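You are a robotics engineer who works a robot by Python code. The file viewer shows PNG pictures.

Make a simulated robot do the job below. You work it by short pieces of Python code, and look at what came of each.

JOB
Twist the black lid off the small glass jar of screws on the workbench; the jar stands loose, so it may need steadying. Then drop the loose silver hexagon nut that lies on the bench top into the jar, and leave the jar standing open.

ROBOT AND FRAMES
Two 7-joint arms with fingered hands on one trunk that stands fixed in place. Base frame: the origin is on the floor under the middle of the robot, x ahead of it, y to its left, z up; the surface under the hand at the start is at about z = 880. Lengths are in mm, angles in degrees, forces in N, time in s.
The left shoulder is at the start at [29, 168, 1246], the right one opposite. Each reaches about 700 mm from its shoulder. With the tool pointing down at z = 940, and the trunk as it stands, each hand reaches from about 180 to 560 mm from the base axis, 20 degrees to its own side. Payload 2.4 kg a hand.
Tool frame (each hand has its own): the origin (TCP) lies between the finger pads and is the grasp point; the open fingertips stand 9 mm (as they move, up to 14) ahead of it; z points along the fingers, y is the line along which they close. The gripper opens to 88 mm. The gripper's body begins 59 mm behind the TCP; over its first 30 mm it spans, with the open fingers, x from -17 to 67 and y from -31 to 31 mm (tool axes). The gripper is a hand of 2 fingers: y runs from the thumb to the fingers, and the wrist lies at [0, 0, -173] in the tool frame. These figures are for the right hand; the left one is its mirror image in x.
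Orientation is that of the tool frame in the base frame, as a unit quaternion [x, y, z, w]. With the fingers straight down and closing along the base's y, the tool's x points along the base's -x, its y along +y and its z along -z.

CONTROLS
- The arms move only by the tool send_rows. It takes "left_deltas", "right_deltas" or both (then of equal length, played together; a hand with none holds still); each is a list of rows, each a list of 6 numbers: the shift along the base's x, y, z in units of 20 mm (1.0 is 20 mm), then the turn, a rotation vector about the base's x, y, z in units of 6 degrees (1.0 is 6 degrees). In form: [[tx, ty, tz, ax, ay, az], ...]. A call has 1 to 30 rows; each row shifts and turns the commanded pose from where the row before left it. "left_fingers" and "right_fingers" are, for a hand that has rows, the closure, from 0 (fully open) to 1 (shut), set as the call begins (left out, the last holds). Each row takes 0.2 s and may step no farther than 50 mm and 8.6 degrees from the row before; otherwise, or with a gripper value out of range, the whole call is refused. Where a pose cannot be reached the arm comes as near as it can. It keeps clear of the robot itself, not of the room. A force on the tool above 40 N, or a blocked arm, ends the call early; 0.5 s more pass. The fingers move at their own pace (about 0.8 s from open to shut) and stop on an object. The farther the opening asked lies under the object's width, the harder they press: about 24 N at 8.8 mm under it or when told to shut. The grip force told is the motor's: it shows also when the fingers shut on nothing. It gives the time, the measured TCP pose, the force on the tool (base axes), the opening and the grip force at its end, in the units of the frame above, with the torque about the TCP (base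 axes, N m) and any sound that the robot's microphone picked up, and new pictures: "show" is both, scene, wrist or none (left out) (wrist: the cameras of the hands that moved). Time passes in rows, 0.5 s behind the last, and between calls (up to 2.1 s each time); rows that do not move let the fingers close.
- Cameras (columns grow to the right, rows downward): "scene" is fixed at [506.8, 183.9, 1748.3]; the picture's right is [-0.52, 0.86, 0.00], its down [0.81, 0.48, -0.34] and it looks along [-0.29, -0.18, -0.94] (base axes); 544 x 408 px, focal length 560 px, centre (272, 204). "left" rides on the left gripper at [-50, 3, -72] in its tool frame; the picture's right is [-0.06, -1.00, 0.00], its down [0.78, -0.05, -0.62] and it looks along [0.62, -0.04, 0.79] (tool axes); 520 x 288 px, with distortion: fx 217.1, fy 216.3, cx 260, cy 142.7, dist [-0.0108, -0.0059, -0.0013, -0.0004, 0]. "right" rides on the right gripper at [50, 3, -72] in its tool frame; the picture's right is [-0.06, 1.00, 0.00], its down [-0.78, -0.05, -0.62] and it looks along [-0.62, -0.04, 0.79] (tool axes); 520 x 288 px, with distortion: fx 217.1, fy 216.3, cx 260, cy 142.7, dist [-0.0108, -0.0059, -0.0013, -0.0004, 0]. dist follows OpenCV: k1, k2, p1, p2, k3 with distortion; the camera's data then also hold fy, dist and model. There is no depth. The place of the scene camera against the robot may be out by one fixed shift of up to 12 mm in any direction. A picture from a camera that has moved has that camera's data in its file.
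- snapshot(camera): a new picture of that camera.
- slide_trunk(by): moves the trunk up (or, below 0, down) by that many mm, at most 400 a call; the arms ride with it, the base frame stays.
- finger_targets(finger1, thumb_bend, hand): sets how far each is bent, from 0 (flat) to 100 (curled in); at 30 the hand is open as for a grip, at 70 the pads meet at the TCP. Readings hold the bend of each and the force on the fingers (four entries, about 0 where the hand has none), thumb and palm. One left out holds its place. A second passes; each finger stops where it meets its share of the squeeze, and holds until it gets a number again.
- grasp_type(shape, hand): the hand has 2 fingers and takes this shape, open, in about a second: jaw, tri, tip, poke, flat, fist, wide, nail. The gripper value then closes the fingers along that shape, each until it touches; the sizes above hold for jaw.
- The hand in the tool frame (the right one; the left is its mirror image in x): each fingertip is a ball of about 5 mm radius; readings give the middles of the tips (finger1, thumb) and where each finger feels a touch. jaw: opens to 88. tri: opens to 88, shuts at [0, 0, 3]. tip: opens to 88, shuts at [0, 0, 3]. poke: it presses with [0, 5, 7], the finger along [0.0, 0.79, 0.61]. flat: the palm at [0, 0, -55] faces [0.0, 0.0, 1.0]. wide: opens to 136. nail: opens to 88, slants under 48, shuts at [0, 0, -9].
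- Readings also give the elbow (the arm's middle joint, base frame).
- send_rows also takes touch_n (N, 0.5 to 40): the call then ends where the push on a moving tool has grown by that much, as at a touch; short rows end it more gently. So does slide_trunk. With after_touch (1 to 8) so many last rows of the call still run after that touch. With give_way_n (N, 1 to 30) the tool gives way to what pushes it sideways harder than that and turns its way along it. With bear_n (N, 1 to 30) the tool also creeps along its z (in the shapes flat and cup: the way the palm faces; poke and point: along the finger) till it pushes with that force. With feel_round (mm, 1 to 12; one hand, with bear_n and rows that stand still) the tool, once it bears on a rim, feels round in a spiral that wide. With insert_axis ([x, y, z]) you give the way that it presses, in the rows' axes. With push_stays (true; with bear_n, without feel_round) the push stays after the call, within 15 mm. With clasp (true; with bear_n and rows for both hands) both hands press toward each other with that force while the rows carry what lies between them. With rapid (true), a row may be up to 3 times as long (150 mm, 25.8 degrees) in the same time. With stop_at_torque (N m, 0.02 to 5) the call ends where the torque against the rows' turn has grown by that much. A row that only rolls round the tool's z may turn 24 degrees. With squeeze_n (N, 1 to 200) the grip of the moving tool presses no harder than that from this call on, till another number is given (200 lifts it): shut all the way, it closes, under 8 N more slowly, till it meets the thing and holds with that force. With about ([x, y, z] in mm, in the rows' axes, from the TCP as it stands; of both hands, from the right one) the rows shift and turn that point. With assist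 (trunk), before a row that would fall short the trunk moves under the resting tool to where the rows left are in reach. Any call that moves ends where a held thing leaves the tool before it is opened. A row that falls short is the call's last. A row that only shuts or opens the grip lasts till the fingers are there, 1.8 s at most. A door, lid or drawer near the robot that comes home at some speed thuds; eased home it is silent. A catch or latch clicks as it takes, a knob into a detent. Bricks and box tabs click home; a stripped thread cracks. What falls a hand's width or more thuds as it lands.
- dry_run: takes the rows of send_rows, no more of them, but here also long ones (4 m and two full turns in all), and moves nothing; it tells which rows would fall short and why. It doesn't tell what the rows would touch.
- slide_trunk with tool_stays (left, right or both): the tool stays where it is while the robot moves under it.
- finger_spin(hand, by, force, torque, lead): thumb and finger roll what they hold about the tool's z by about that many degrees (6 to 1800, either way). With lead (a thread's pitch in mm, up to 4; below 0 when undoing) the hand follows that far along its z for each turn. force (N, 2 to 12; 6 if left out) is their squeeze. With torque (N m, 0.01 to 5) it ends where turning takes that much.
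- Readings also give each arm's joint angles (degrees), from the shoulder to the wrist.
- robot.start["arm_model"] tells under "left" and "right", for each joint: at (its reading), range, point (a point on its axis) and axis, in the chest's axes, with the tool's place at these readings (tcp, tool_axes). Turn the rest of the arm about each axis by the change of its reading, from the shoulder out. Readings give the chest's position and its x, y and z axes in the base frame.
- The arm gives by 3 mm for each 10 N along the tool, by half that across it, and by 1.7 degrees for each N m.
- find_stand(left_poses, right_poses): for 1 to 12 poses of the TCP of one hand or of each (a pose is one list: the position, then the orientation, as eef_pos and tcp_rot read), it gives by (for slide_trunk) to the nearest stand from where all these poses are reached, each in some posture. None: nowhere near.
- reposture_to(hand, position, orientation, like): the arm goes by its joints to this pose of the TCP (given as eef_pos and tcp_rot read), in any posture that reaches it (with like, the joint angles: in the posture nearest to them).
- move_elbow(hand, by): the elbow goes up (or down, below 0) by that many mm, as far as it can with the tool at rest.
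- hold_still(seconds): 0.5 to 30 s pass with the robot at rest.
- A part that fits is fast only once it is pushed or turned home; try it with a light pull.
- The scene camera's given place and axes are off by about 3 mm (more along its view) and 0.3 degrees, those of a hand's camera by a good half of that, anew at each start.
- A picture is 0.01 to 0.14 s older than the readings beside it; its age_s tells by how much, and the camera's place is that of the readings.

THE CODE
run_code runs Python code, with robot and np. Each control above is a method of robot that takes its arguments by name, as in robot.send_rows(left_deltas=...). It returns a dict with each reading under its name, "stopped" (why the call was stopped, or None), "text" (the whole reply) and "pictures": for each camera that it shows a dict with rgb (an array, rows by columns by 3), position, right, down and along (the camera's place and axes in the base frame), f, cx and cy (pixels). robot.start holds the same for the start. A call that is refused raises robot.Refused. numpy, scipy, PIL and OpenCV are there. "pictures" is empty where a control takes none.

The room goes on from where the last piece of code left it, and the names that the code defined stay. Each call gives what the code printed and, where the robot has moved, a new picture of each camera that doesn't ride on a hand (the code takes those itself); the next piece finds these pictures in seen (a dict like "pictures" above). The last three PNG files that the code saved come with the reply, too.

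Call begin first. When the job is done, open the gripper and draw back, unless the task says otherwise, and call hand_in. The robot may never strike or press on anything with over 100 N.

Request:
begin()

```text
The code runs in /workdir/runs/start0.
t: 0.0
left_eef_pos: [338.7, 211.8, 1234.9]
left_tcp_rot: [0.0, 1.0, -0.001, -0.001]
left_ft_force: [-0.3, 0.0, 0.1]
left_torque: [0.01, -0.02, 0.02]
left_finger_gap: 87.9
left_gripper_force: 0.0
left_shape: jaw
left_bend: [30.0, 30.0]
left_finger forces: [0.0, 0.0, 0.0, 0.0, 0.1, 0.0]
left_fingertips: [[-0.2, 49.2, 3.5], [0.0, -50.2, 2.8]]
left_joint angles: [106.6, 57.3, -72.3, 108.4, -71.9, 115.2, -33.6]
left_elbow: [188.6, 381.7, 1294.7]
right_eef_pos: [353.8, -52.5, 1218.9]
right_tcp_rot: [-0.001, 1.0, -0.001, 0.0]
right_ft_force: [1.1, 0.3, 0.0]
right_torque: [-0.01, -0.01, 0.01]
right_finger_gap: 88.2
right_gripper_force: 0.0
right_shape: jaw
right_bend: [30.0, 30.0]
right_finger forces: [0.0, 0.0, 0.0, 0.0, 0.0, 0.0]
right_fingertips: [[-0.5, 49.0, 4.5], [0.1, -48.7, 2.5]]
right_joint angles: [97.7, 26.9, -65.4, 102.0, 101.2, -115.2, -11.3]
right_elbow: [277.4, -268.4, 1280.6]
trunk travel left (down, up): [-475.0, 375.0]
chest position: [13.0, 1.2, 1246.5]
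chest axes: [[0.9992, 0.0, -0.04], [0.0, 1.0, -0.0006], [0.04, 0.0006, 0.9992]]
at 0 s; pictures: scene
```

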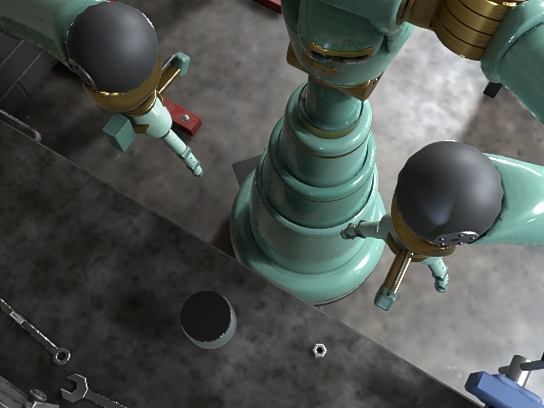

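```python
from PIL import Image
import cv2, json
print(robot.start.keys())
print(robot.start['arm_model'])
for c in ['scene','left','right']:
    r=robot.snapshot(camera=c)
    p=r['pictures'][c]
    print(c,{k:v for k,v in p.items() if k!='rgb'})
    Image.fromarray(p['rgb']).resize((p['rgb'].shape[1]*2,p['rgb'].shape[0]*2),Image.LANCZOS).save(c+'.png')
```

```text
dict_keys(['stopped', 'text', 't', 'left_eef_pos', 'left_tcp_rot', 'left_ft_force', 'left_torque', 'left_finger_gap', 'left_gripper_force', 'left_shape', 'left_bend', 'left_finger forces', 'left_fingertips', 'left_joint angles', 'left_elbow', 'right_eef_pos', 'right_tcp_rot', 'right_ft_force', 'right_torque', 'right_finger_gap', 'right_gripper_force', 'right_shape', 'right_bend', 'right_finger forces', 'right_fingertips', 'right_joint angles', 'right_elbow', 'trunk travel left (down, up)', 'chest position', 'chest axes', 'pictures', 'arm_model'])
{'left': {'at': [106.55, 57.31, -72.32, 108.37, -71.86, 115.2, -33.63], 'range': [[-66.0, 170.0], [-23.0, 147.0], [-147.0, 147.0], [2.0, 144.0], [-164.0, 164.0], [-115.0, 115.0], [-172.0, 172.0]], 'point': [[15.9, 102.9, 0.3], [15.9, 167.0, 0.4], [57.8, 235.3, 13.0], [174.4, 380.4, 56.9], [232.3, 337.7, 101.1], [314.3, 209.8, 176.8], [316.6, 209.8, 121.8]], 'axis': [[0.0, -1.0, -0.0006], [-0.2881, -0.0006, 0.9576], [-0.5171, -0.8415, -0.1561], [0.5192, -0.1635, -0.8388], [-0.4828, 0.7538, -0.4457], [0.8318, 0.5539, 0.0358], [-0.0423, -0.0011, 0.9991]], 'slides': [False, False, False, False, False, False, False], 'tcp': [321.6, 210.0, 3.8], 'tool_axes': [[-0.9991, -0.0001, -0.0423], [-0.0002, 1.0, 0.0011], [0.0423, 0.0011, -0.9991]]}, 'right': {'at': [97.67, 26.88, -65.45, 102.04, 101.23, -115.19, -11.33], 'range': [[-66.0, 170.0], [-23.0, 147.0], [-147.0, 147.0], [2.0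, 144.0], [-164.0, 164.0], [-115.0, 115.0], [-172.0, 172.0]], 'point': [[15.9, -104.5, 0.2], [15.9, -168.6, 0.2], [87.6, -205.3, 10.0], [264.4, -268.6, 45.9], [302.8, -205.2, 86.4], [329.7, -54.6, 159.9], [332.1, -54.6, 104.9]], 'axis': [[0.0, -1.0, -0.0006], [0.1367, 0.0006, -0.9906], [0.8836, -0.4521, 0.1217], [-0.3104, -0.3712, 0.8751], [0.1584, 0.8875, 0.4327], [0.9798, -0.1954, 0.0421], [0.0428, -0.0002, -0.9991]], 'slides': [False, False, False, False, False, False, False], 'tcp': [337.1, -54.6, -13.1], 'tool_axes': [[-0.9991, -0.0011, -0.0428], [-0.001, 1.0, -0.0003], [0.0428, -0.0002, -0.9991]]}}
scene {'position': array([ 506.8,  183.9, 1748.3]), 'right': array([-0.5155,  0.8569,  0.    ]), 'down': array([ 0.8051,  0.4843, -0.3426]), 'along': array([-0.2936, -0.1766, -0.9395]), 'f': 560.5, 'cx': 272.0, 'cy': 204.0, 'age_s': 0.105}
left {'position': array([ 389.5,  214.2, 1308.2]), 'right': array([ 6.180e-02, -9.981e-01,  1.000e-04]), 'down': array([-0.7831, -0.0484,  0.62  ]), 'along': array([-0.6188, -0.0384, -0.7846]), 'f': 217.1, 'cx': 260.0, 'cy': 142.7, 'fy': 216.3, 'dist': array([-0.0108, -0.0059, -0.0013, -0.0004,  0.    ]), 'model': 'radial', 'age_s': 0.128}
right {'position': array([ 303.7,  -50.8, 1291.3]), 'right': array([ 0.0616,  0.9981, -0.0025]), 'down': array([ 0.7853, -0.047 ,  0.6174]), 'along': array([ 0.6161, -0.0399, -0.7867]), 'f': 217.1, 'cx': 260.0, 'cy': 142.7, 'fy': 216.3, 'dist': array([-0.0108, -0.0059, -0.0013, -0.0004,  0.    ]), 'model': 'radial', 'age_s': 0.129}
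at 0 s; pictures: scene.png, left.png, right.png
```

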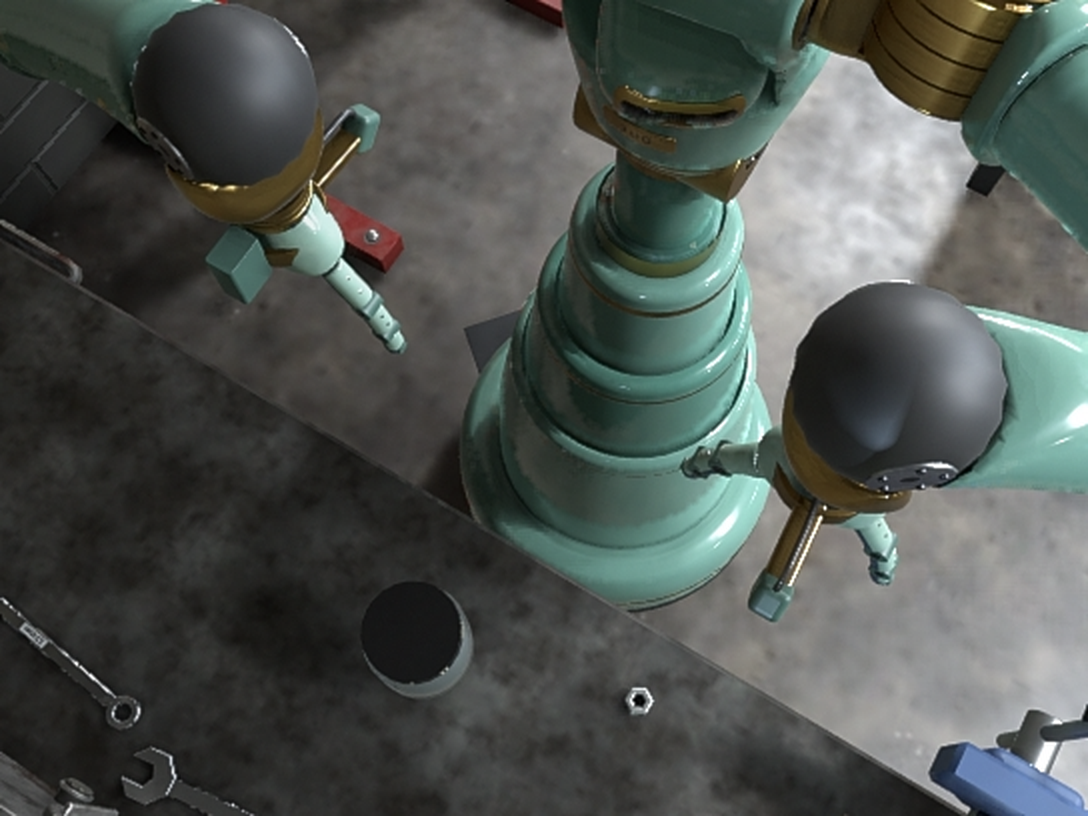

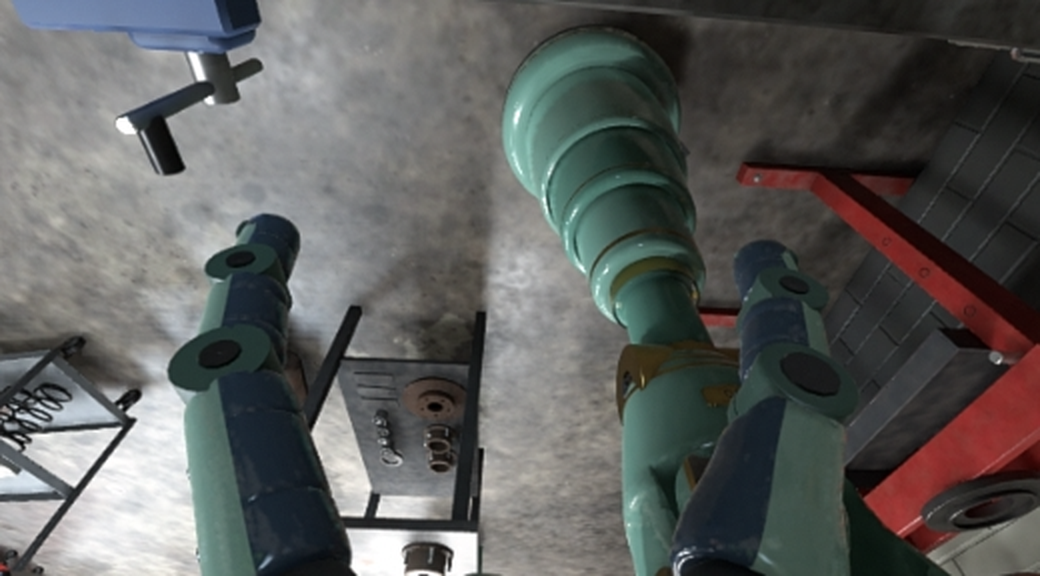

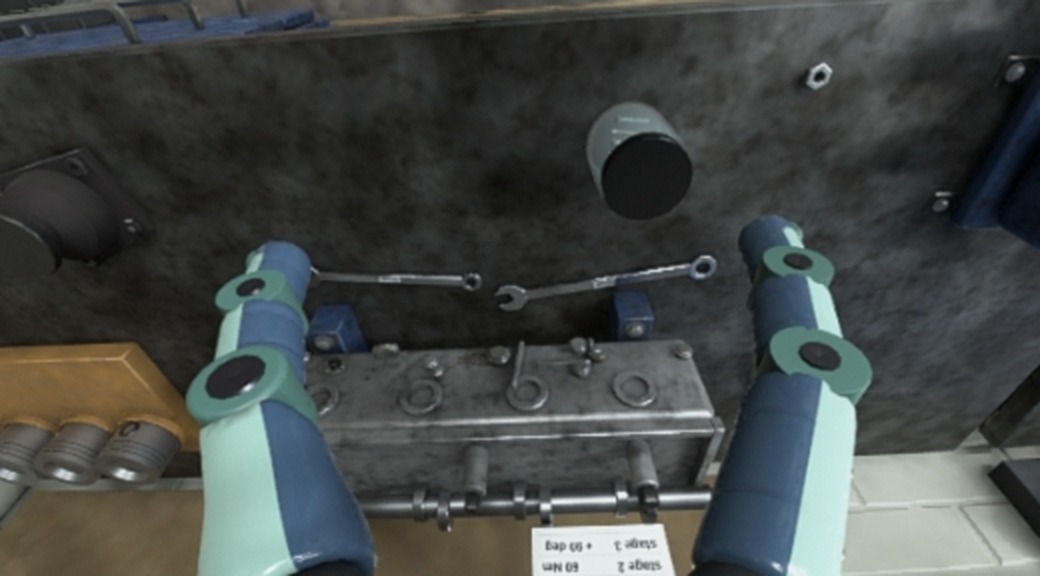

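```python
from scipy.spatial.transform import Rotation as R
def ray(p,u,v):
    if 'dist' in p:
        K=np.array([[p['f'],0,p['cx']],[0,p['fy'],p['cy']],[0,0,1]])
        x,y=cv2.undistortPoints(np.array([[[u,v]]],float),K,np.array(p['dist']))[0,0]
    else:
        x,y=(u-p['cx'])/p['f'],(v-p['cy'])/p['f']
    d=np.array(p['along'])+x*np.array(p['right'])+y*np.array(p['down'])
    return np.array(p['position'],float),d/np.linalg.norm(d)
def onz(p,u,v,z):
    o,d=ray(p,u,v); return o+d*(z-o[2])/d[2]
def tri(obs):
    A=np.zeros((3,3));b=np.zeros(3)
    rs=[ray(*o) for o in obs]
    for o,d in rs:
        M=np.eye(3)-np.outer(d,d);A+=M;b+=M@o
    X=np.linalg.solve(A,b)
    return X,[np.linalg.norm(np.cross(X-o,d)) for o,d in rs]
def proj(p,X):
    X=np.atleast_2d(np.array(X,float))-np.array(p['position'])
    C=np.stack([X@np.array(p['right']),X@np.array(p['down']),X@np.array(p['along'])],1)
    K=np.array([[p['f'],0,p['cx']],[0,p.get('fy',p['f']),p['cy']],[0,0,1]])
    return cv2.projectPoints(C,np.zeros(3),np.zeros(3),K,np.array(p.get('dist',np.zeros(5)),float))[0][:,0]
def snap(c): return robot.snapshot(camera=c)['pictures'][c]
def save(p,name,s=2,box=None,gamma=1.0):
    a=p['rgb'] if isinstance(p,dict) else p
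    if gamma!=1: a=(255*(a/255.)**gamma).astype(np.uint8)
    im=Image.fromarray(a)
    if box: im=im.crop(box)
    im.resize((int(im.width*s),int(im.height*s)),Image.BICUBIC).save(name)
S0=snap('scene');R0=snap('right')
print('lid',tri([(S0,206,316),(R0,323.5,88)]))
print('nut',tri([(S0,319.5,350),(R0,409.5,37.5)]))
print(onz(S0,319.5,350,884),onz(R0,409.5,37.5,884))
print('edge',onz(S0,40,143,880),onz(S0,480,405,880))
save(S0,'a.png',8,(160,270,270,370),0.6)
save(R0,'b.png',8,(280,10,430,120),0.6)
```

```text
lid (array([452.30860682,  41.94182222, 965.96844636]), [np.float64(2.1878800915249568), np.float64(2.1878800915248897)])
nut (array([402.53227876, 200.9804019 , 888.60696524]), [np.float64(2.733700644394318), np.float64(2.7337006443942165)])
[399.61946931 202.52614242 884.        ] [405.91121236 202.20589392 884.        ]
edge [ 345.26298166 -378.13946108  880.        ] [346.45174693 441.4144966  880.        ]
at 0 s; pictures: a.png, b.png
```

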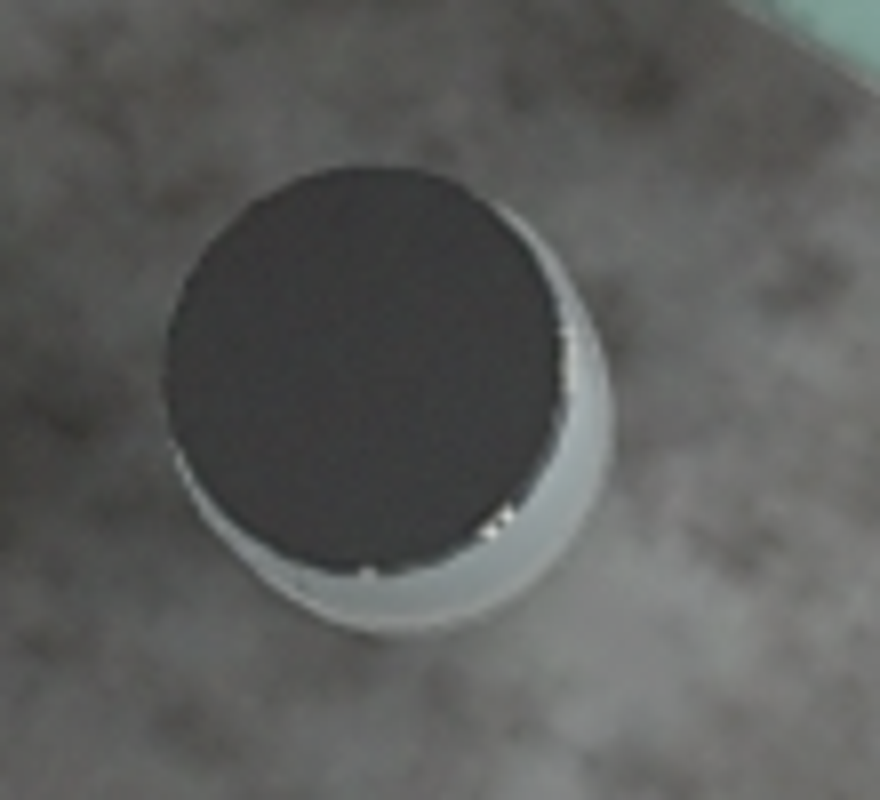

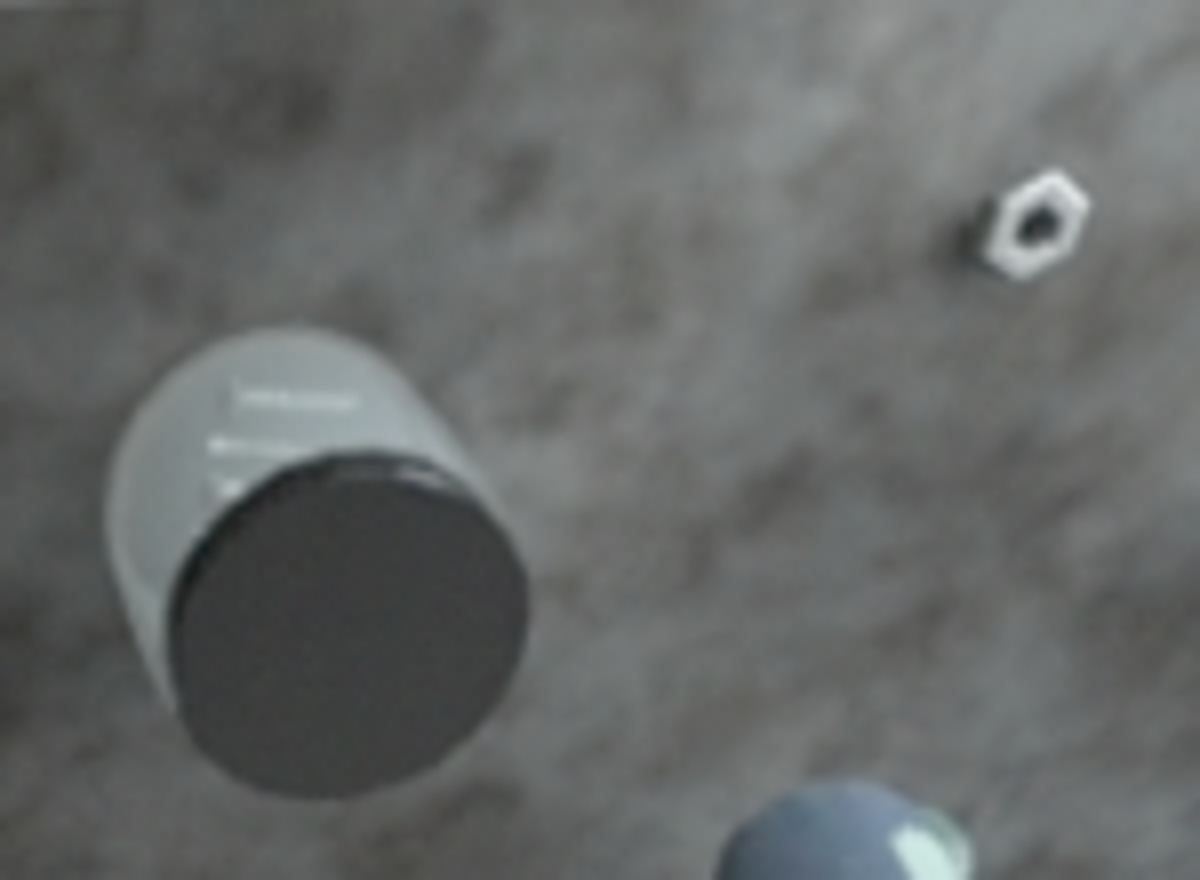

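```python
st={'r':robot.start}
def upd(r):
    st['r']=r; return r
def pose(h):
    r=st['r']; return np.array(r[h+'_eef_pos'],float),R.from_quat(r[h+'_tcp_rot'])
def mkrows(p0,R0_,p1,R1,step=25,astep=6,n=None):
    dp=np.array(p1,float)-p0; rv=np.degrees((R1*R0_.inv()).as_rotvec())
    if n is None: n=int(max(1,np.ceil(np.linalg.norm(dp)/step),np.ceil(np.linalg.norm(rv)/astep)))
    return [list(map(float,np.r_[dp/20/n,rv/6/n]))]*n
def show(r,hs=('left','right')):
    print('t',r['t'],'stopped',r['stopped'])
    for h in hs:
        print(' ',h,r[h+'_eef_pos'],r[h+'_tcp_rot'],'F',r[h+'_ft_force'],'T',r[h+'_torque'],'gap',r[h+'_finger_gap'],'gf',r[h+'_gripper_force'],'J',r[h+'_joint angles'],'elb',r[h+'_elbow'])
def goto(h,p1,R1=None,step=25,astep=6,quiet=False,**kw):
    p0,Rr=pose(h)
    if R1 is None: R1=Rr
    rows=mkrows(p0,Rr,p1,R1,step,astep)
    while rows:
        r=upd(robot.send_rows(**{h+'_deltas':rows[:30]},**kw)); rows=rows[30:]
        if r['stopped']: break
    if not quiet: show(r,(h,))
    return r
DOWN=R.from_quat([0,1,0,0])
def Rz(a): return R.from_euler('z',a,degrees=True)
r=goto('right',[380,-40,1100],DOWN)
R1=snap('right')
r=goto('right',[390,42,1060],DOWN)
R2=snap('right')
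save(R1,'a.png',2,None,0.7);save(R2,'b.png',2,None,0.7)
print(r['text'])
```

```text
t 2.2 stopped None
  right [379.3, -40.7, 1100.6] [-0.001, 1.0, -0.001, -0.001] F [0.8, 0.0, -0.2] T [0.03, 0.02, -0.03] gap 88.2 gf 0.1 J [92.1, 28.4, -83.8, 102.4, 91.2, -96.1, -16.0] elb [280.5, -273.5, 1248.2]
t 3.6 stopped None
  right [389.4, 41.4, 1060.9] [-0.001, 1.0, 0.0, 0.001] F [-0.2, 0.6, -0.2] T [-0.01, 0.0, 0.0] gap 88.2 gf 0.1 J [87.5, 11.7, -87.1, 88.2, 85.1, -91.7, -13.7] elb [298.3, -198.3, 1225.9]
t: 3.6
left_eef_pos: [338.5, 211.8, 1235.1]
left_tcp_rot: [0.0, 1.0, -0.001, -0.001]
left_ft_force: [-0.1, -0.1, -0.2]
left_torque: [0.01, 0.06, -0.03]
left_finger_gap: 87.9
left_gripper_force: 0.0
left_shape: jaw
left_bend: [30.0, 30.0]
left_finger forces: [0.0, 0.0, 0.0, 0.1, 0.0, 0.0]
left_fingertips: [[-0.2, 49.2, 3.5], [0.0, -50.2, 2.8]]
left_joint angles: [105.3, 57.3, -71.4, 108.8, -72.3, 115.3, -33.4]
left_elbow: [188.6, 381.7, 1294.7]
right_eef_pos: [389.4, 41.4, 1060.9]
right_tcp_rot: [-0.001, 1.0, 0.0, 0.001]
right_ft_force: [-0.2, 0.6, -0.2]
right_torque: [-0.01, 0.0, 0.0]
right_finger_gap: 88.2
right_gripper_force: 0.1
right_shape: jaw
right_bend: [30.0, 30.0]
right_finger forces: [0.1, 0.1, 0.0, 0.0, 0.0, 0.1]
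right_fingertips: [[-0.5, 49.0, 4.5], [0.5, -50.2, 3.4]]
right_joint angles: [87.5, 11.7, -87.1, 88.2, 85.1, -91.7, -13.7]
right_elbow: [298.3, -198.3, 1225.9]
right joints allow a turn about the tool's z of: [190.0, -150.0]
trunk travel left (down, up): [-475.0, 375.0]
chest position: [12.9, 0.6, 1248.2]
chest axes: [[0.9992, 0.0, -0.0392], [0.0, 1.0, -0.0009], [0.0392, 0.0009, 0.9992]]
at 4 s; pictures: scene, a.png, b.png
```

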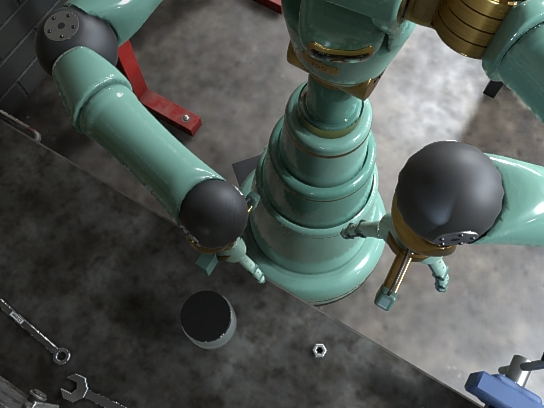

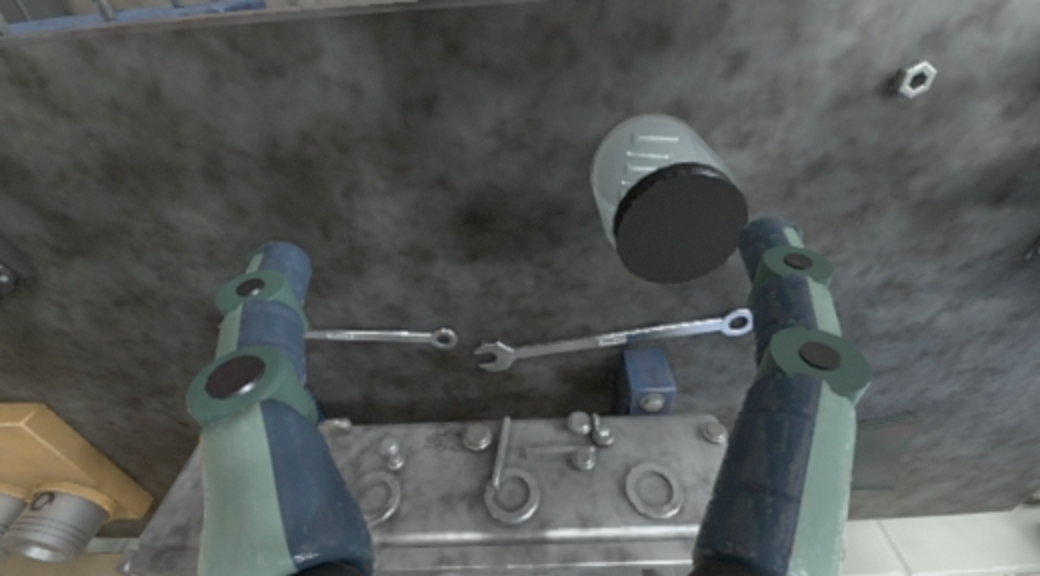

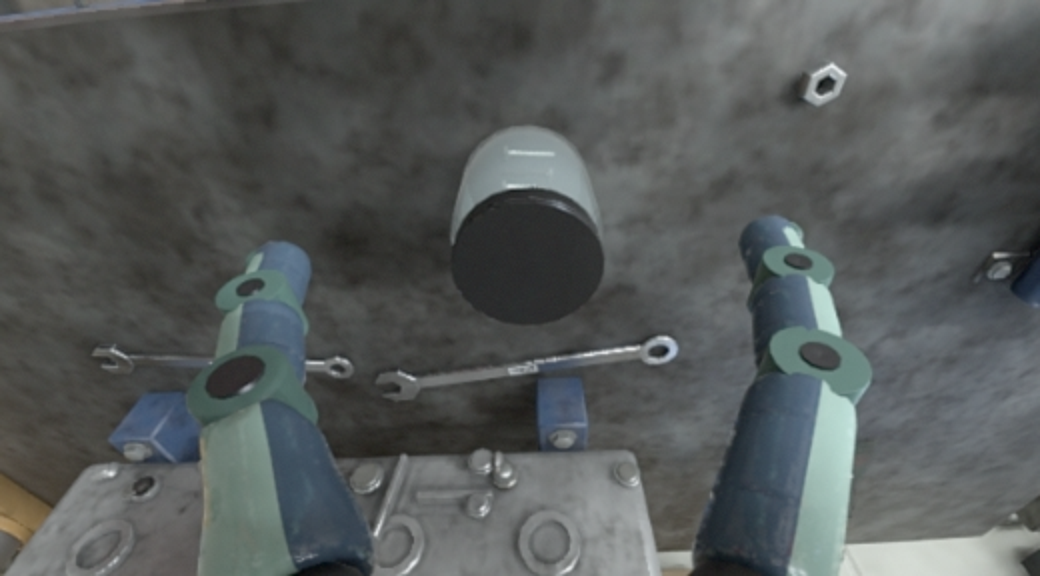

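```python
r=goto('right',[335,30,1040],DOWN)
r=goto('right',[320,30,960],DOWN)
R3=snap('right')
save(R3,'a.png',2,None,0.7)
save(R3,'b.png',6,(200,100,350,260),0.7)
save(R2,'c.png',7,(200,50,330,180),0.7)
```

```text
t 4.7 stopped None
  right [335.7, 31.3, 1038.7] [-0.001, 1.0, 0.0, 0.001] F [0.5, 0.4, -1.3] T [0.02, -0.02, -0.02] gap 88.2 gf 0.0 J [87.0, 16.6, -90.7, 104.8, 84.3, -89.1, -1.7] elb [296.8, -219.2, 1217.3]
t 5.9 stopped None
  right [318.8, 29.0, 960.9] [0.002, 1.0, 0.001, -0.001] F [0.0, -0.1, -0.4] T [0.01, -0.02, 0.02] gap 88.2 gf 0.0 J [77.9, 16.5, -97.4, 103.9, 73.7, -82.3, -0.3] elb [286.0, -221.1, 1170.3]
at 6 s; pictures: scene, a.png, b.png, c.png
```

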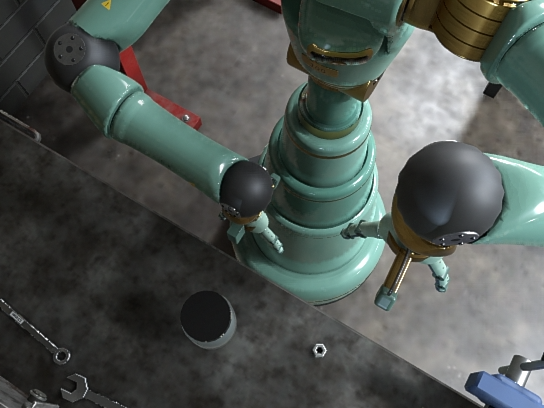

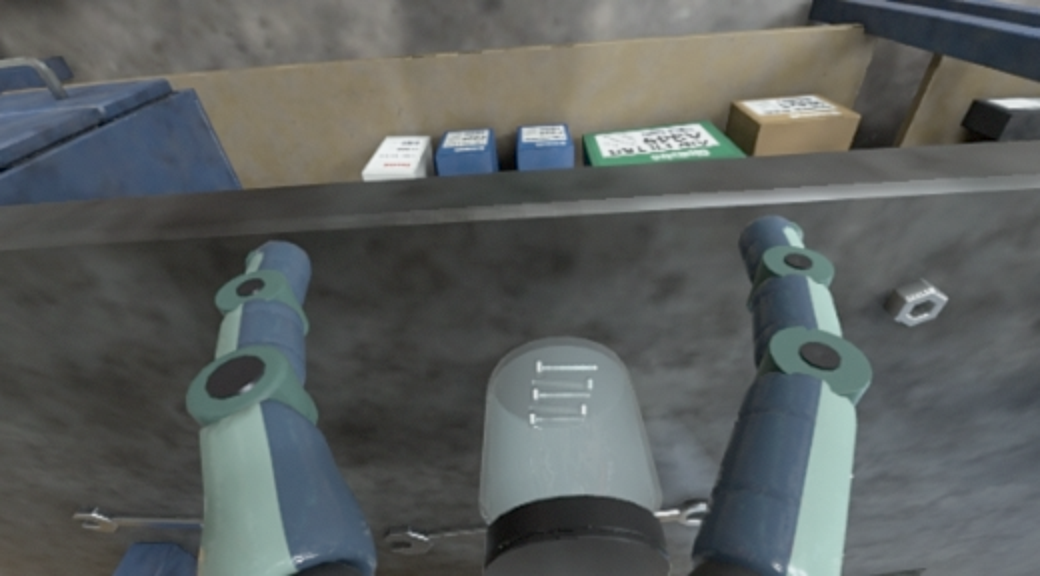

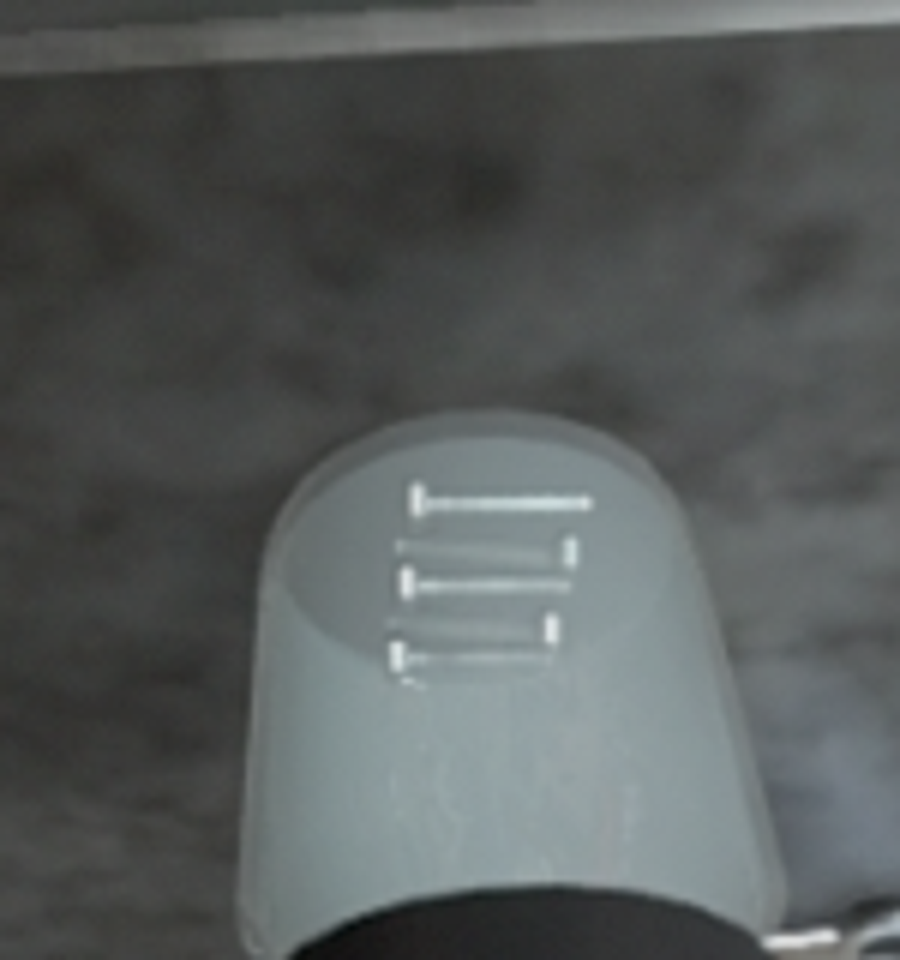

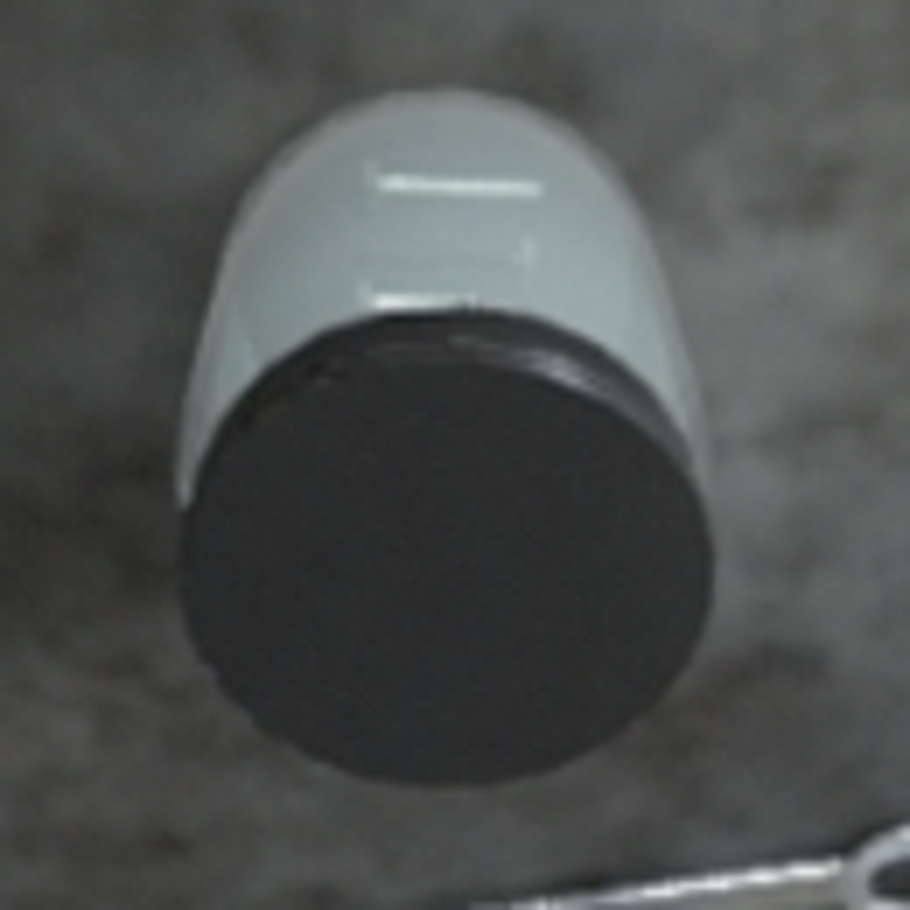

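```python
from scipy.optimize import least_squares
def cp(pts,o,s): return [(o[0]+x/s,o[1]+y/s) for x,y in pts]
top=[(R2,cp([(181,560),(200,655),(260,728),(350,775),(450,787),(550,768),(640,715),(700,630),(714,560)],(200,50),7)),
     (R1,cp([(616,238),(630,268),(665,283),(710,272),(740,240),(748,212)],(0,0),2)),
     (R0,cp([(180,690),(240,778),(320,800),(420,775),(500,700),(530,600)],(280,10),8))]
lb=[(R2,cp([(200,478),(260,385),(350,328),(450,309),(550,324),(640,385),(690,460)],(200,50),7)),
    (R3,cp([(300,955),(400,903),(540,883),(660,897),(750,935)],(200,100),6))]
jb=[(R2,cp([(440,88),(350,110),(270,178),(540,110),(620,180)],(200,50),7)),
    (R3,cp([(490,409),(400,422),(320,470),(275,530),(580,425),(650,470),(685,520)],(200,100),6)),
    (R0,cp([(105,500),(150,395),(280,325),(380,360)],(280,10),8))]
def cres(obs,c,z,rad): return [np.linalg.norm(onz(p,u,v,z)[:2]-c)-rad for p,pts in obs for u,v in pts]
def f(x): return np.r_[cres(top,x[:2],x[2],x[3]),cres(lb,x[:2],x[4],x[3]),cres(jb,x[:2],x[5],x[6])]
s=least_squares(f,[452,42,965,35,950,880,38]);print(s.x,np.round(s.fun,1))
print('nut',tri([(R0,409.7,38),(R1,459.5,39.5),(R2,413,42.5),(R3,461.5,154)]))
print('ring',tri([(R0,352,133),(R1,369,161),(R2,330,175)]))
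print('shoulder', [onz(R3,u,v,z) for (u,v) in [(240,252),(331,249)] for z in (940,945,950)])
save(R3,'a.png',6,(220,220,370,288),0.5)
```

```text
[455.53054573  39.62641777 973.94368923  33.81313664 959.67293838
 884.17233185  36.24348741] [ 0.6  0.5  0.6  0.7  0.3  0.  -0.2 -0.   0.5  0.3 -1.6 -0.9 -0.  -0.3
  1.2  0.1 -0.1 -0.2 -0.2 -0.5  0.1  0.3 -0.6 -0.5 -0.3  0.1 -0.2  0.4
 -1.1  0.   0.6  0.1  0.1 -0.5 -0.7 -0.8 -0.3  0.   0.5  0.6 -0.6  0.3
 -0.1 -0.9  0.3  1.5  0.2  0.5  0.1]
nut (array([404.62909927, 198.06167297, 892.85898661]), [np.float64(0.6248214002426395), np.float64(0.7673704752624159), np.float64(0.8252837128278531), np.float64(0.24000190191940832)])
ring (array([602.33123924, 138.81743512, 891.51373479]), [np.float64(0.749611420675086), np.float64(0.8209142416020742), np.float64(0.8794293010532066)])
shoulder [array([ 4.67798539e+02, -5.69804968e-01,  9.40000000e+02]), array([457.13051438,   1.12037849, 945.        ]), array([446.46248964,   2.81056195, 950.        ]), array([468.23445795,  81.35340784, 940.        ]), array([457.54294621,  78.62962509, 945.        ]), array([446.85143447,  75.90584234, 950.        ])]
at 6 s; pictures: a.png
```

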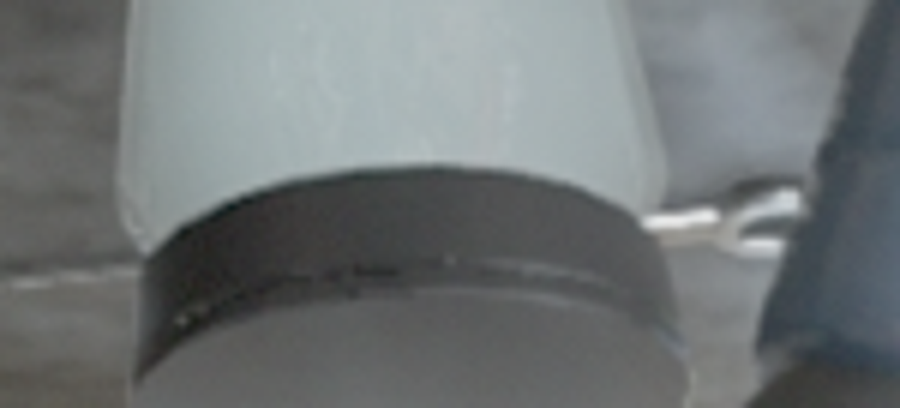

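```python
def shifted(p,t):
    q=dict(p);q['position']=np.array(p['position'])-np.array(t);return q
print('box',tri([(shifted(S0,[353.8,-52.5,1218.9]),120,130),(shifted(S0,[389.4,41.4,1060.9]),207,262),(shifted(S0,[318.8,29,960.9]),236,232)]))
print('wrist',proj(S0,[[353.8,-52.5,1218.9+173],[338.7,211.8,1234.9+173]]))
print('cam',proj(S0,[R0['position'],[389.5,214.2,1308.2]]))
print('tips',proj(S0,[[353.8,-52.5+49,1218.9-3],[353.8,-52.5-50,1218.9-3],[338.7,211.8+49,1232],[338.7,211.8-50,1232]]))
AM=robot.start['arm_model']
def fk(h,q,r=None):
    r=r or st['r'];m=AM[h]
    Rm=np.eye(3);t=np.zeros(3);pts=[]
    for i in range(7):
        p=np.array(m['point'][i]);a=np.array(m['axis'][i]);a=a/np.linalg.norm(a)
        pts.append(Rm@p+t)
        Ri=R.from_rotvec(a*np.radians(q[i]-m['at'][i])).as_matrix()
        t=t+Rm@(p-Ri@p);Rm=Rm@Ri
    C=np.array(r['chest axes']).T;c=np.array(r['chest position'])
    return C@(Rm@np.array(m['tcp'])+t)+c, R.from_matrix(C@Rm@np.array(m['tool_axes']).T), np.array(pts)@C.T+c
for h in ('left','right'):
    p,Rr,pts=fk(h,st['r'][h+'_joint angles']);print(h,p,Rr.as_quat(),st['r'][h+'_eef_pos'],np.round(pts))
save(S0,'a.png',5,(40,0,230,190));save(S0,'b.png',5,(330,130,520,320));save(seen['scene'],'c.png',6,(180,140,310,270))
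```

```text
box (array([25.68351938,  3.59527622, 88.88377517]), [np.float64(0.7758011994434084), np.float64(0.7229734053609421), np.float64(1.4567612761235156)])
wrist [[107.51000162  50.32552134]
 [442.14006352 195.9913583 ]]
cam [[170.1177279   76.54957979]
 [381.46541263 293.93881959]]
tips [[192.79055953 173.42785294]
 [115.2935525  129.21171525]
 [436.16815246 288.78969316]
 [342.50808309 236.11483222]]
left [ 334.06244572  210.06454188 1237.63986427] [ 4.53339014e-04  9.99999668e-01 -1.63916088e-04  6.56437443e-04] [338.4, 212.0, 1235.1] [[  29.  103. 1244.]
 [  29.  167. 1244.]
 [  71.  236. 1256.]
 [ 189.  380. 1296.]
 [ 249.  338. 1338.]
 [ 334.  210. 1411.]
 [ 334.  210. 1356.]]
right [316.276575    27.59473268 961.61417818] [2.71415938e-03 9.99994884e-01 9.70317973e-04 1.38694542e-03] [318.8, 29.0, 960.9] [[  29. -104. 1244.]
 [  29. -168. 1244.]
 [ 104. -191. 1225.]
 [ 287. -219. 1175.]
 [ 314. -141. 1157.]
 [ 316.   27. 1135.]
 [ 316.   27. 1080.]]
at 6 s; pictures: a.png, b.png, c.png
```

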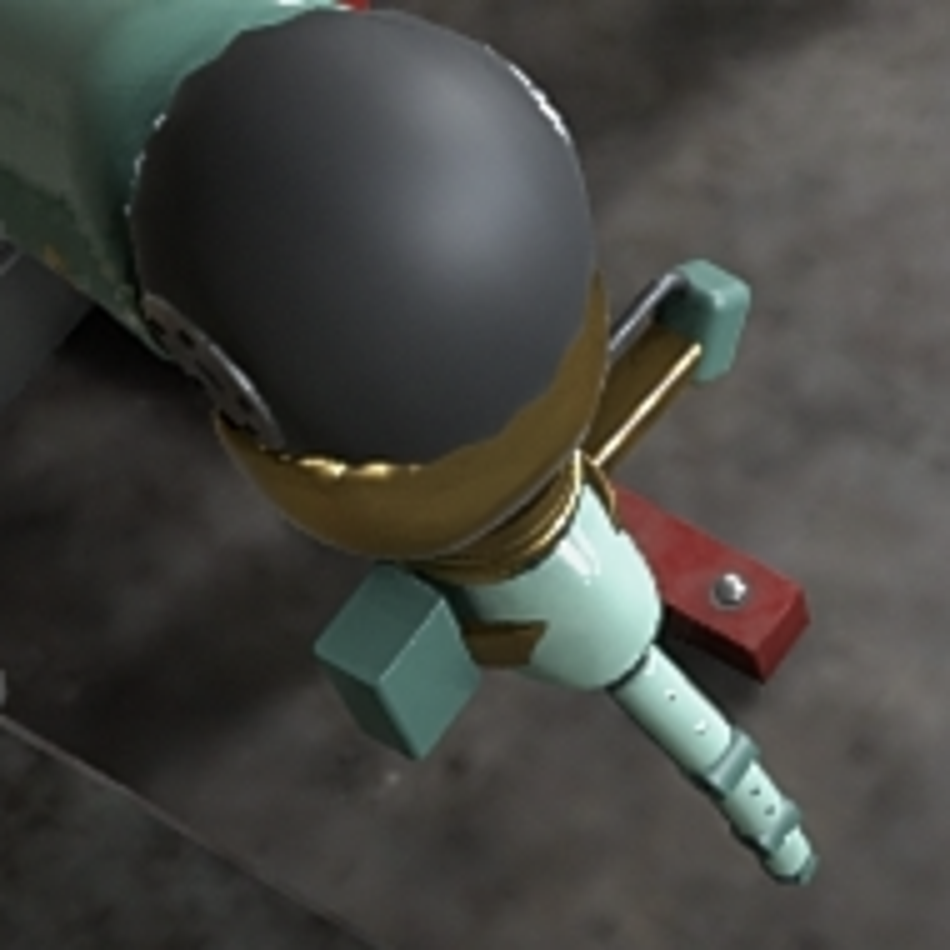

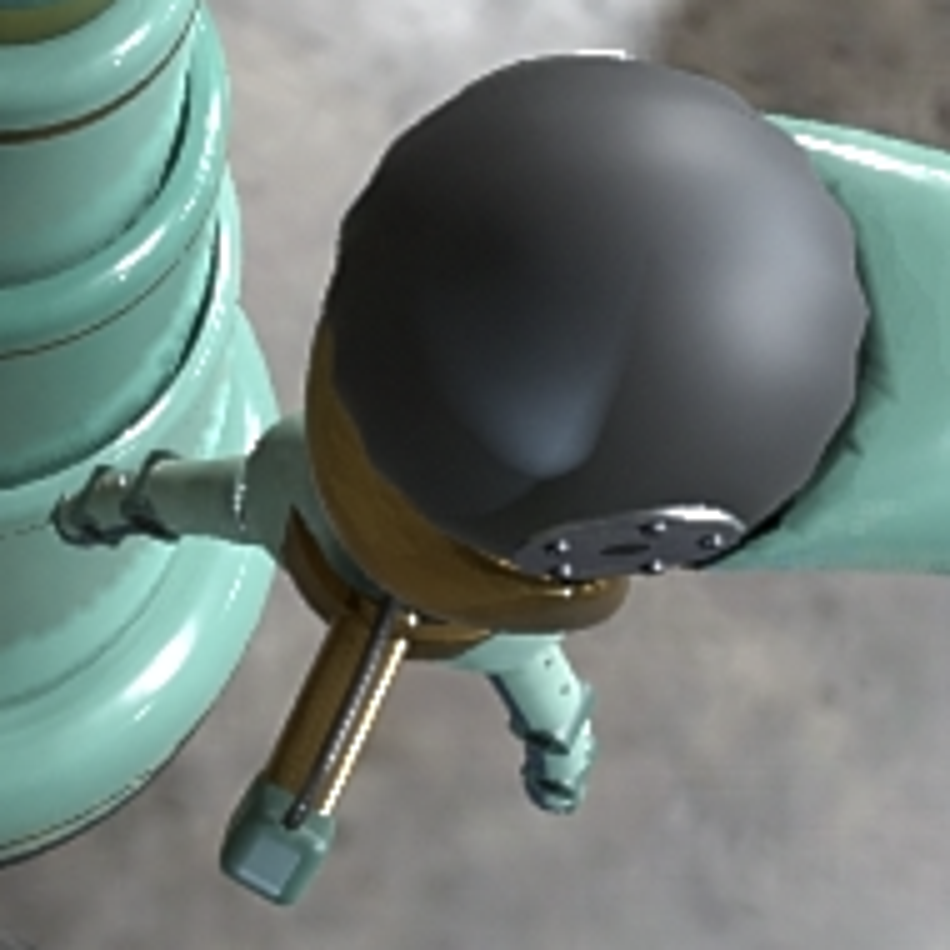

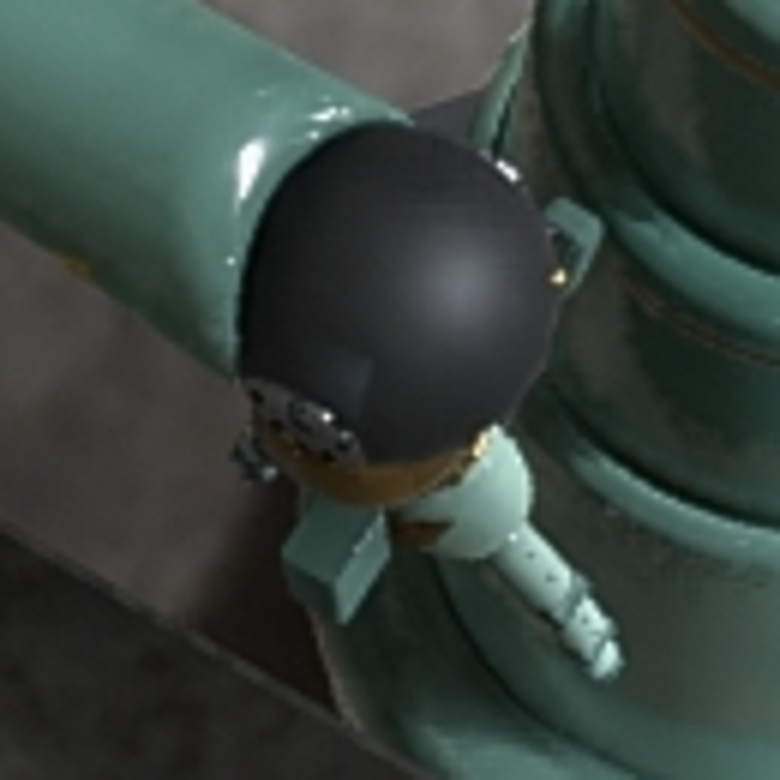

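```python
camR={'position':np.array([50,3,-72.]),'right':np.array([-0.06,1,0]),'down':np.array([-0.78,-0.05,-0.62]),'along':np.array([-0.62,-0.04,0.79]),'f':217.1,'fy':216.3,'cx':260,'cy':142.7,'dist':R0['dist']}
for uv in [(820,355),(798,261),(236,376),(251,287)]:
    o,d=ray(camR,uv[0]/2,uv[1]/2);print(uv,np.round(o+d*(7-o[0])/d[0],1))
print('vise',onz(R0,470,101,885),onz(R0,507,35,885),onz(S0,467,385,950))
r=goto('right',[320,0,1060],DOWN)
r=goto('right',[380,-90,1080],DOWN)
JC=np.array([455.5,39.6])
def side(a,tilt):
    a=np.radians(a);t=np.radians(tilt)
    z=np.array([np.cos(a)*np.cos(t),-np.sin(a)*np.cos(t),-np.sin(t)]);y=np.array([np.sin(a),np.cos(a),0]);x=np.cross(y,z)
    return R.from_matrix(np.stack([x,y,z],1))
for a in (30,45,60):
    Q=side(a,5);z=Q.as_matrix()[:,2]
    G=np.r_[JC,920];P=G-90*z;H=P+[0,0,130]
    p0,Q0=pose('left')
    rows=mkrows(p0,Q0,H,Q,45,8)+mkrows(H,Q,P,Q,45)+mkrows(P,Q,G,Q,45)
    print(a,len(rows),robot.dry_run(left_deltas=rows)['text'])
```

```text
(820, 355) [  7.   38.4 -34.4]
(798, 261) [  7.   45.5 -14.3]
(236, 376) [  7.  -37.9 -34. ]
(251, 287) [  7.  -45.6 -14.2]
vise [537.6930586  374.49860818 885.        ] [408.66865504 375.13769227 885.        ] [344.91283113 395.165236   950.        ]
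t 7.4 stopped None
  right [318.9, 0.9, 1059.7] [0.002, 1.0, 0.002, -0.001] F [0.2, 0.6, 0.0] T [-0.01, 0.02, -0.01] gap 88.2 gf 0.0 J [88.7, 23.5, -88.6, 113.4, 87.0, -91.1, 0.1] elb [288.7, -251.8, 1229.6]
t 8.9 stopped None
  right [381.9, -90.9, 1079.6] [-0.002, 1.0, -0.003, 0.001] F [0.9, 0.8, -0.1] T [0.02, 0.01, 0.0] gap 88.2 gf 0.0 J [90.5, 37.9, -85.9, 106.2, 89.3, -93.4, -22.0] elb [263.3, -312.5, 1241.4]
30 17 left hand would fall short: row 7, 8, 9, 10, 11, 12 (row 7: joint 4 at its end (1 is at the shoulder); short by 7.0 mm and 3.0 degrees; another posture of the arm reaches the last pose; with assist the robot looks for a place from which the rows are in reach)
left fingertips at the last pose, as now bent (base frame): [[482.0, 80.0, 921.0], [432.0, -6.0, 921.0]]
45 17 every row is in reach
left fingertips at the last pose, as now bent (base frame): [[492.0, 72.0, 921.0], [422.0, 2.0, 921.0]]
60 19 every row is in reach
left fingertips at the last pose, as now bent (base frame): [[499.0, 60.0, 922.0], [413.0, 10.0, 922.0]]
at 9 s; pictures: scene
```

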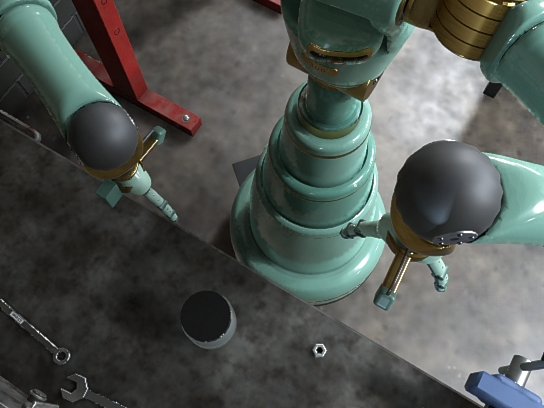

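```python
QL=side(45,5);zL=QL.as_matrix()[:,2]
G=np.r_[JC,920];P=G-80*zL;H=P+[0,0,130]
r=goto('left',H,QL,step=20,astep=5)
L1=snap('left');R4=snap('right')
save(L1,'a.png',2,None,0.7);save(R4,'b.png',2,None,0.7)
print(np.round(fk('left',r['left_joint angles'])[2]))
```

```text
t 13.1 stopped None
  left [400.6, 95.6, 1056.4] [0.278, 0.682, -0.257, 0.626] F [-0.3, 0.1, 0.2] T [-0.02, -0.01, -0.01] gap 87.9 gf 0.0 J [16.1, 56.9, -40.2, 121.0, -165.2, 4.7, -53.6] elb [88.9, 384.2, 1095.4]
[[  28.  104. 1246.]
 [  28.  168. 1246.]
 [  39.  236. 1204.]
 [  88.  384. 1094.]
 [ 157.  341. 1075.]
 [ 273.  216. 1072.]
 [ 312.  178. 1068.]]
at 13 s; pictures: scene, a.png, b.png
```

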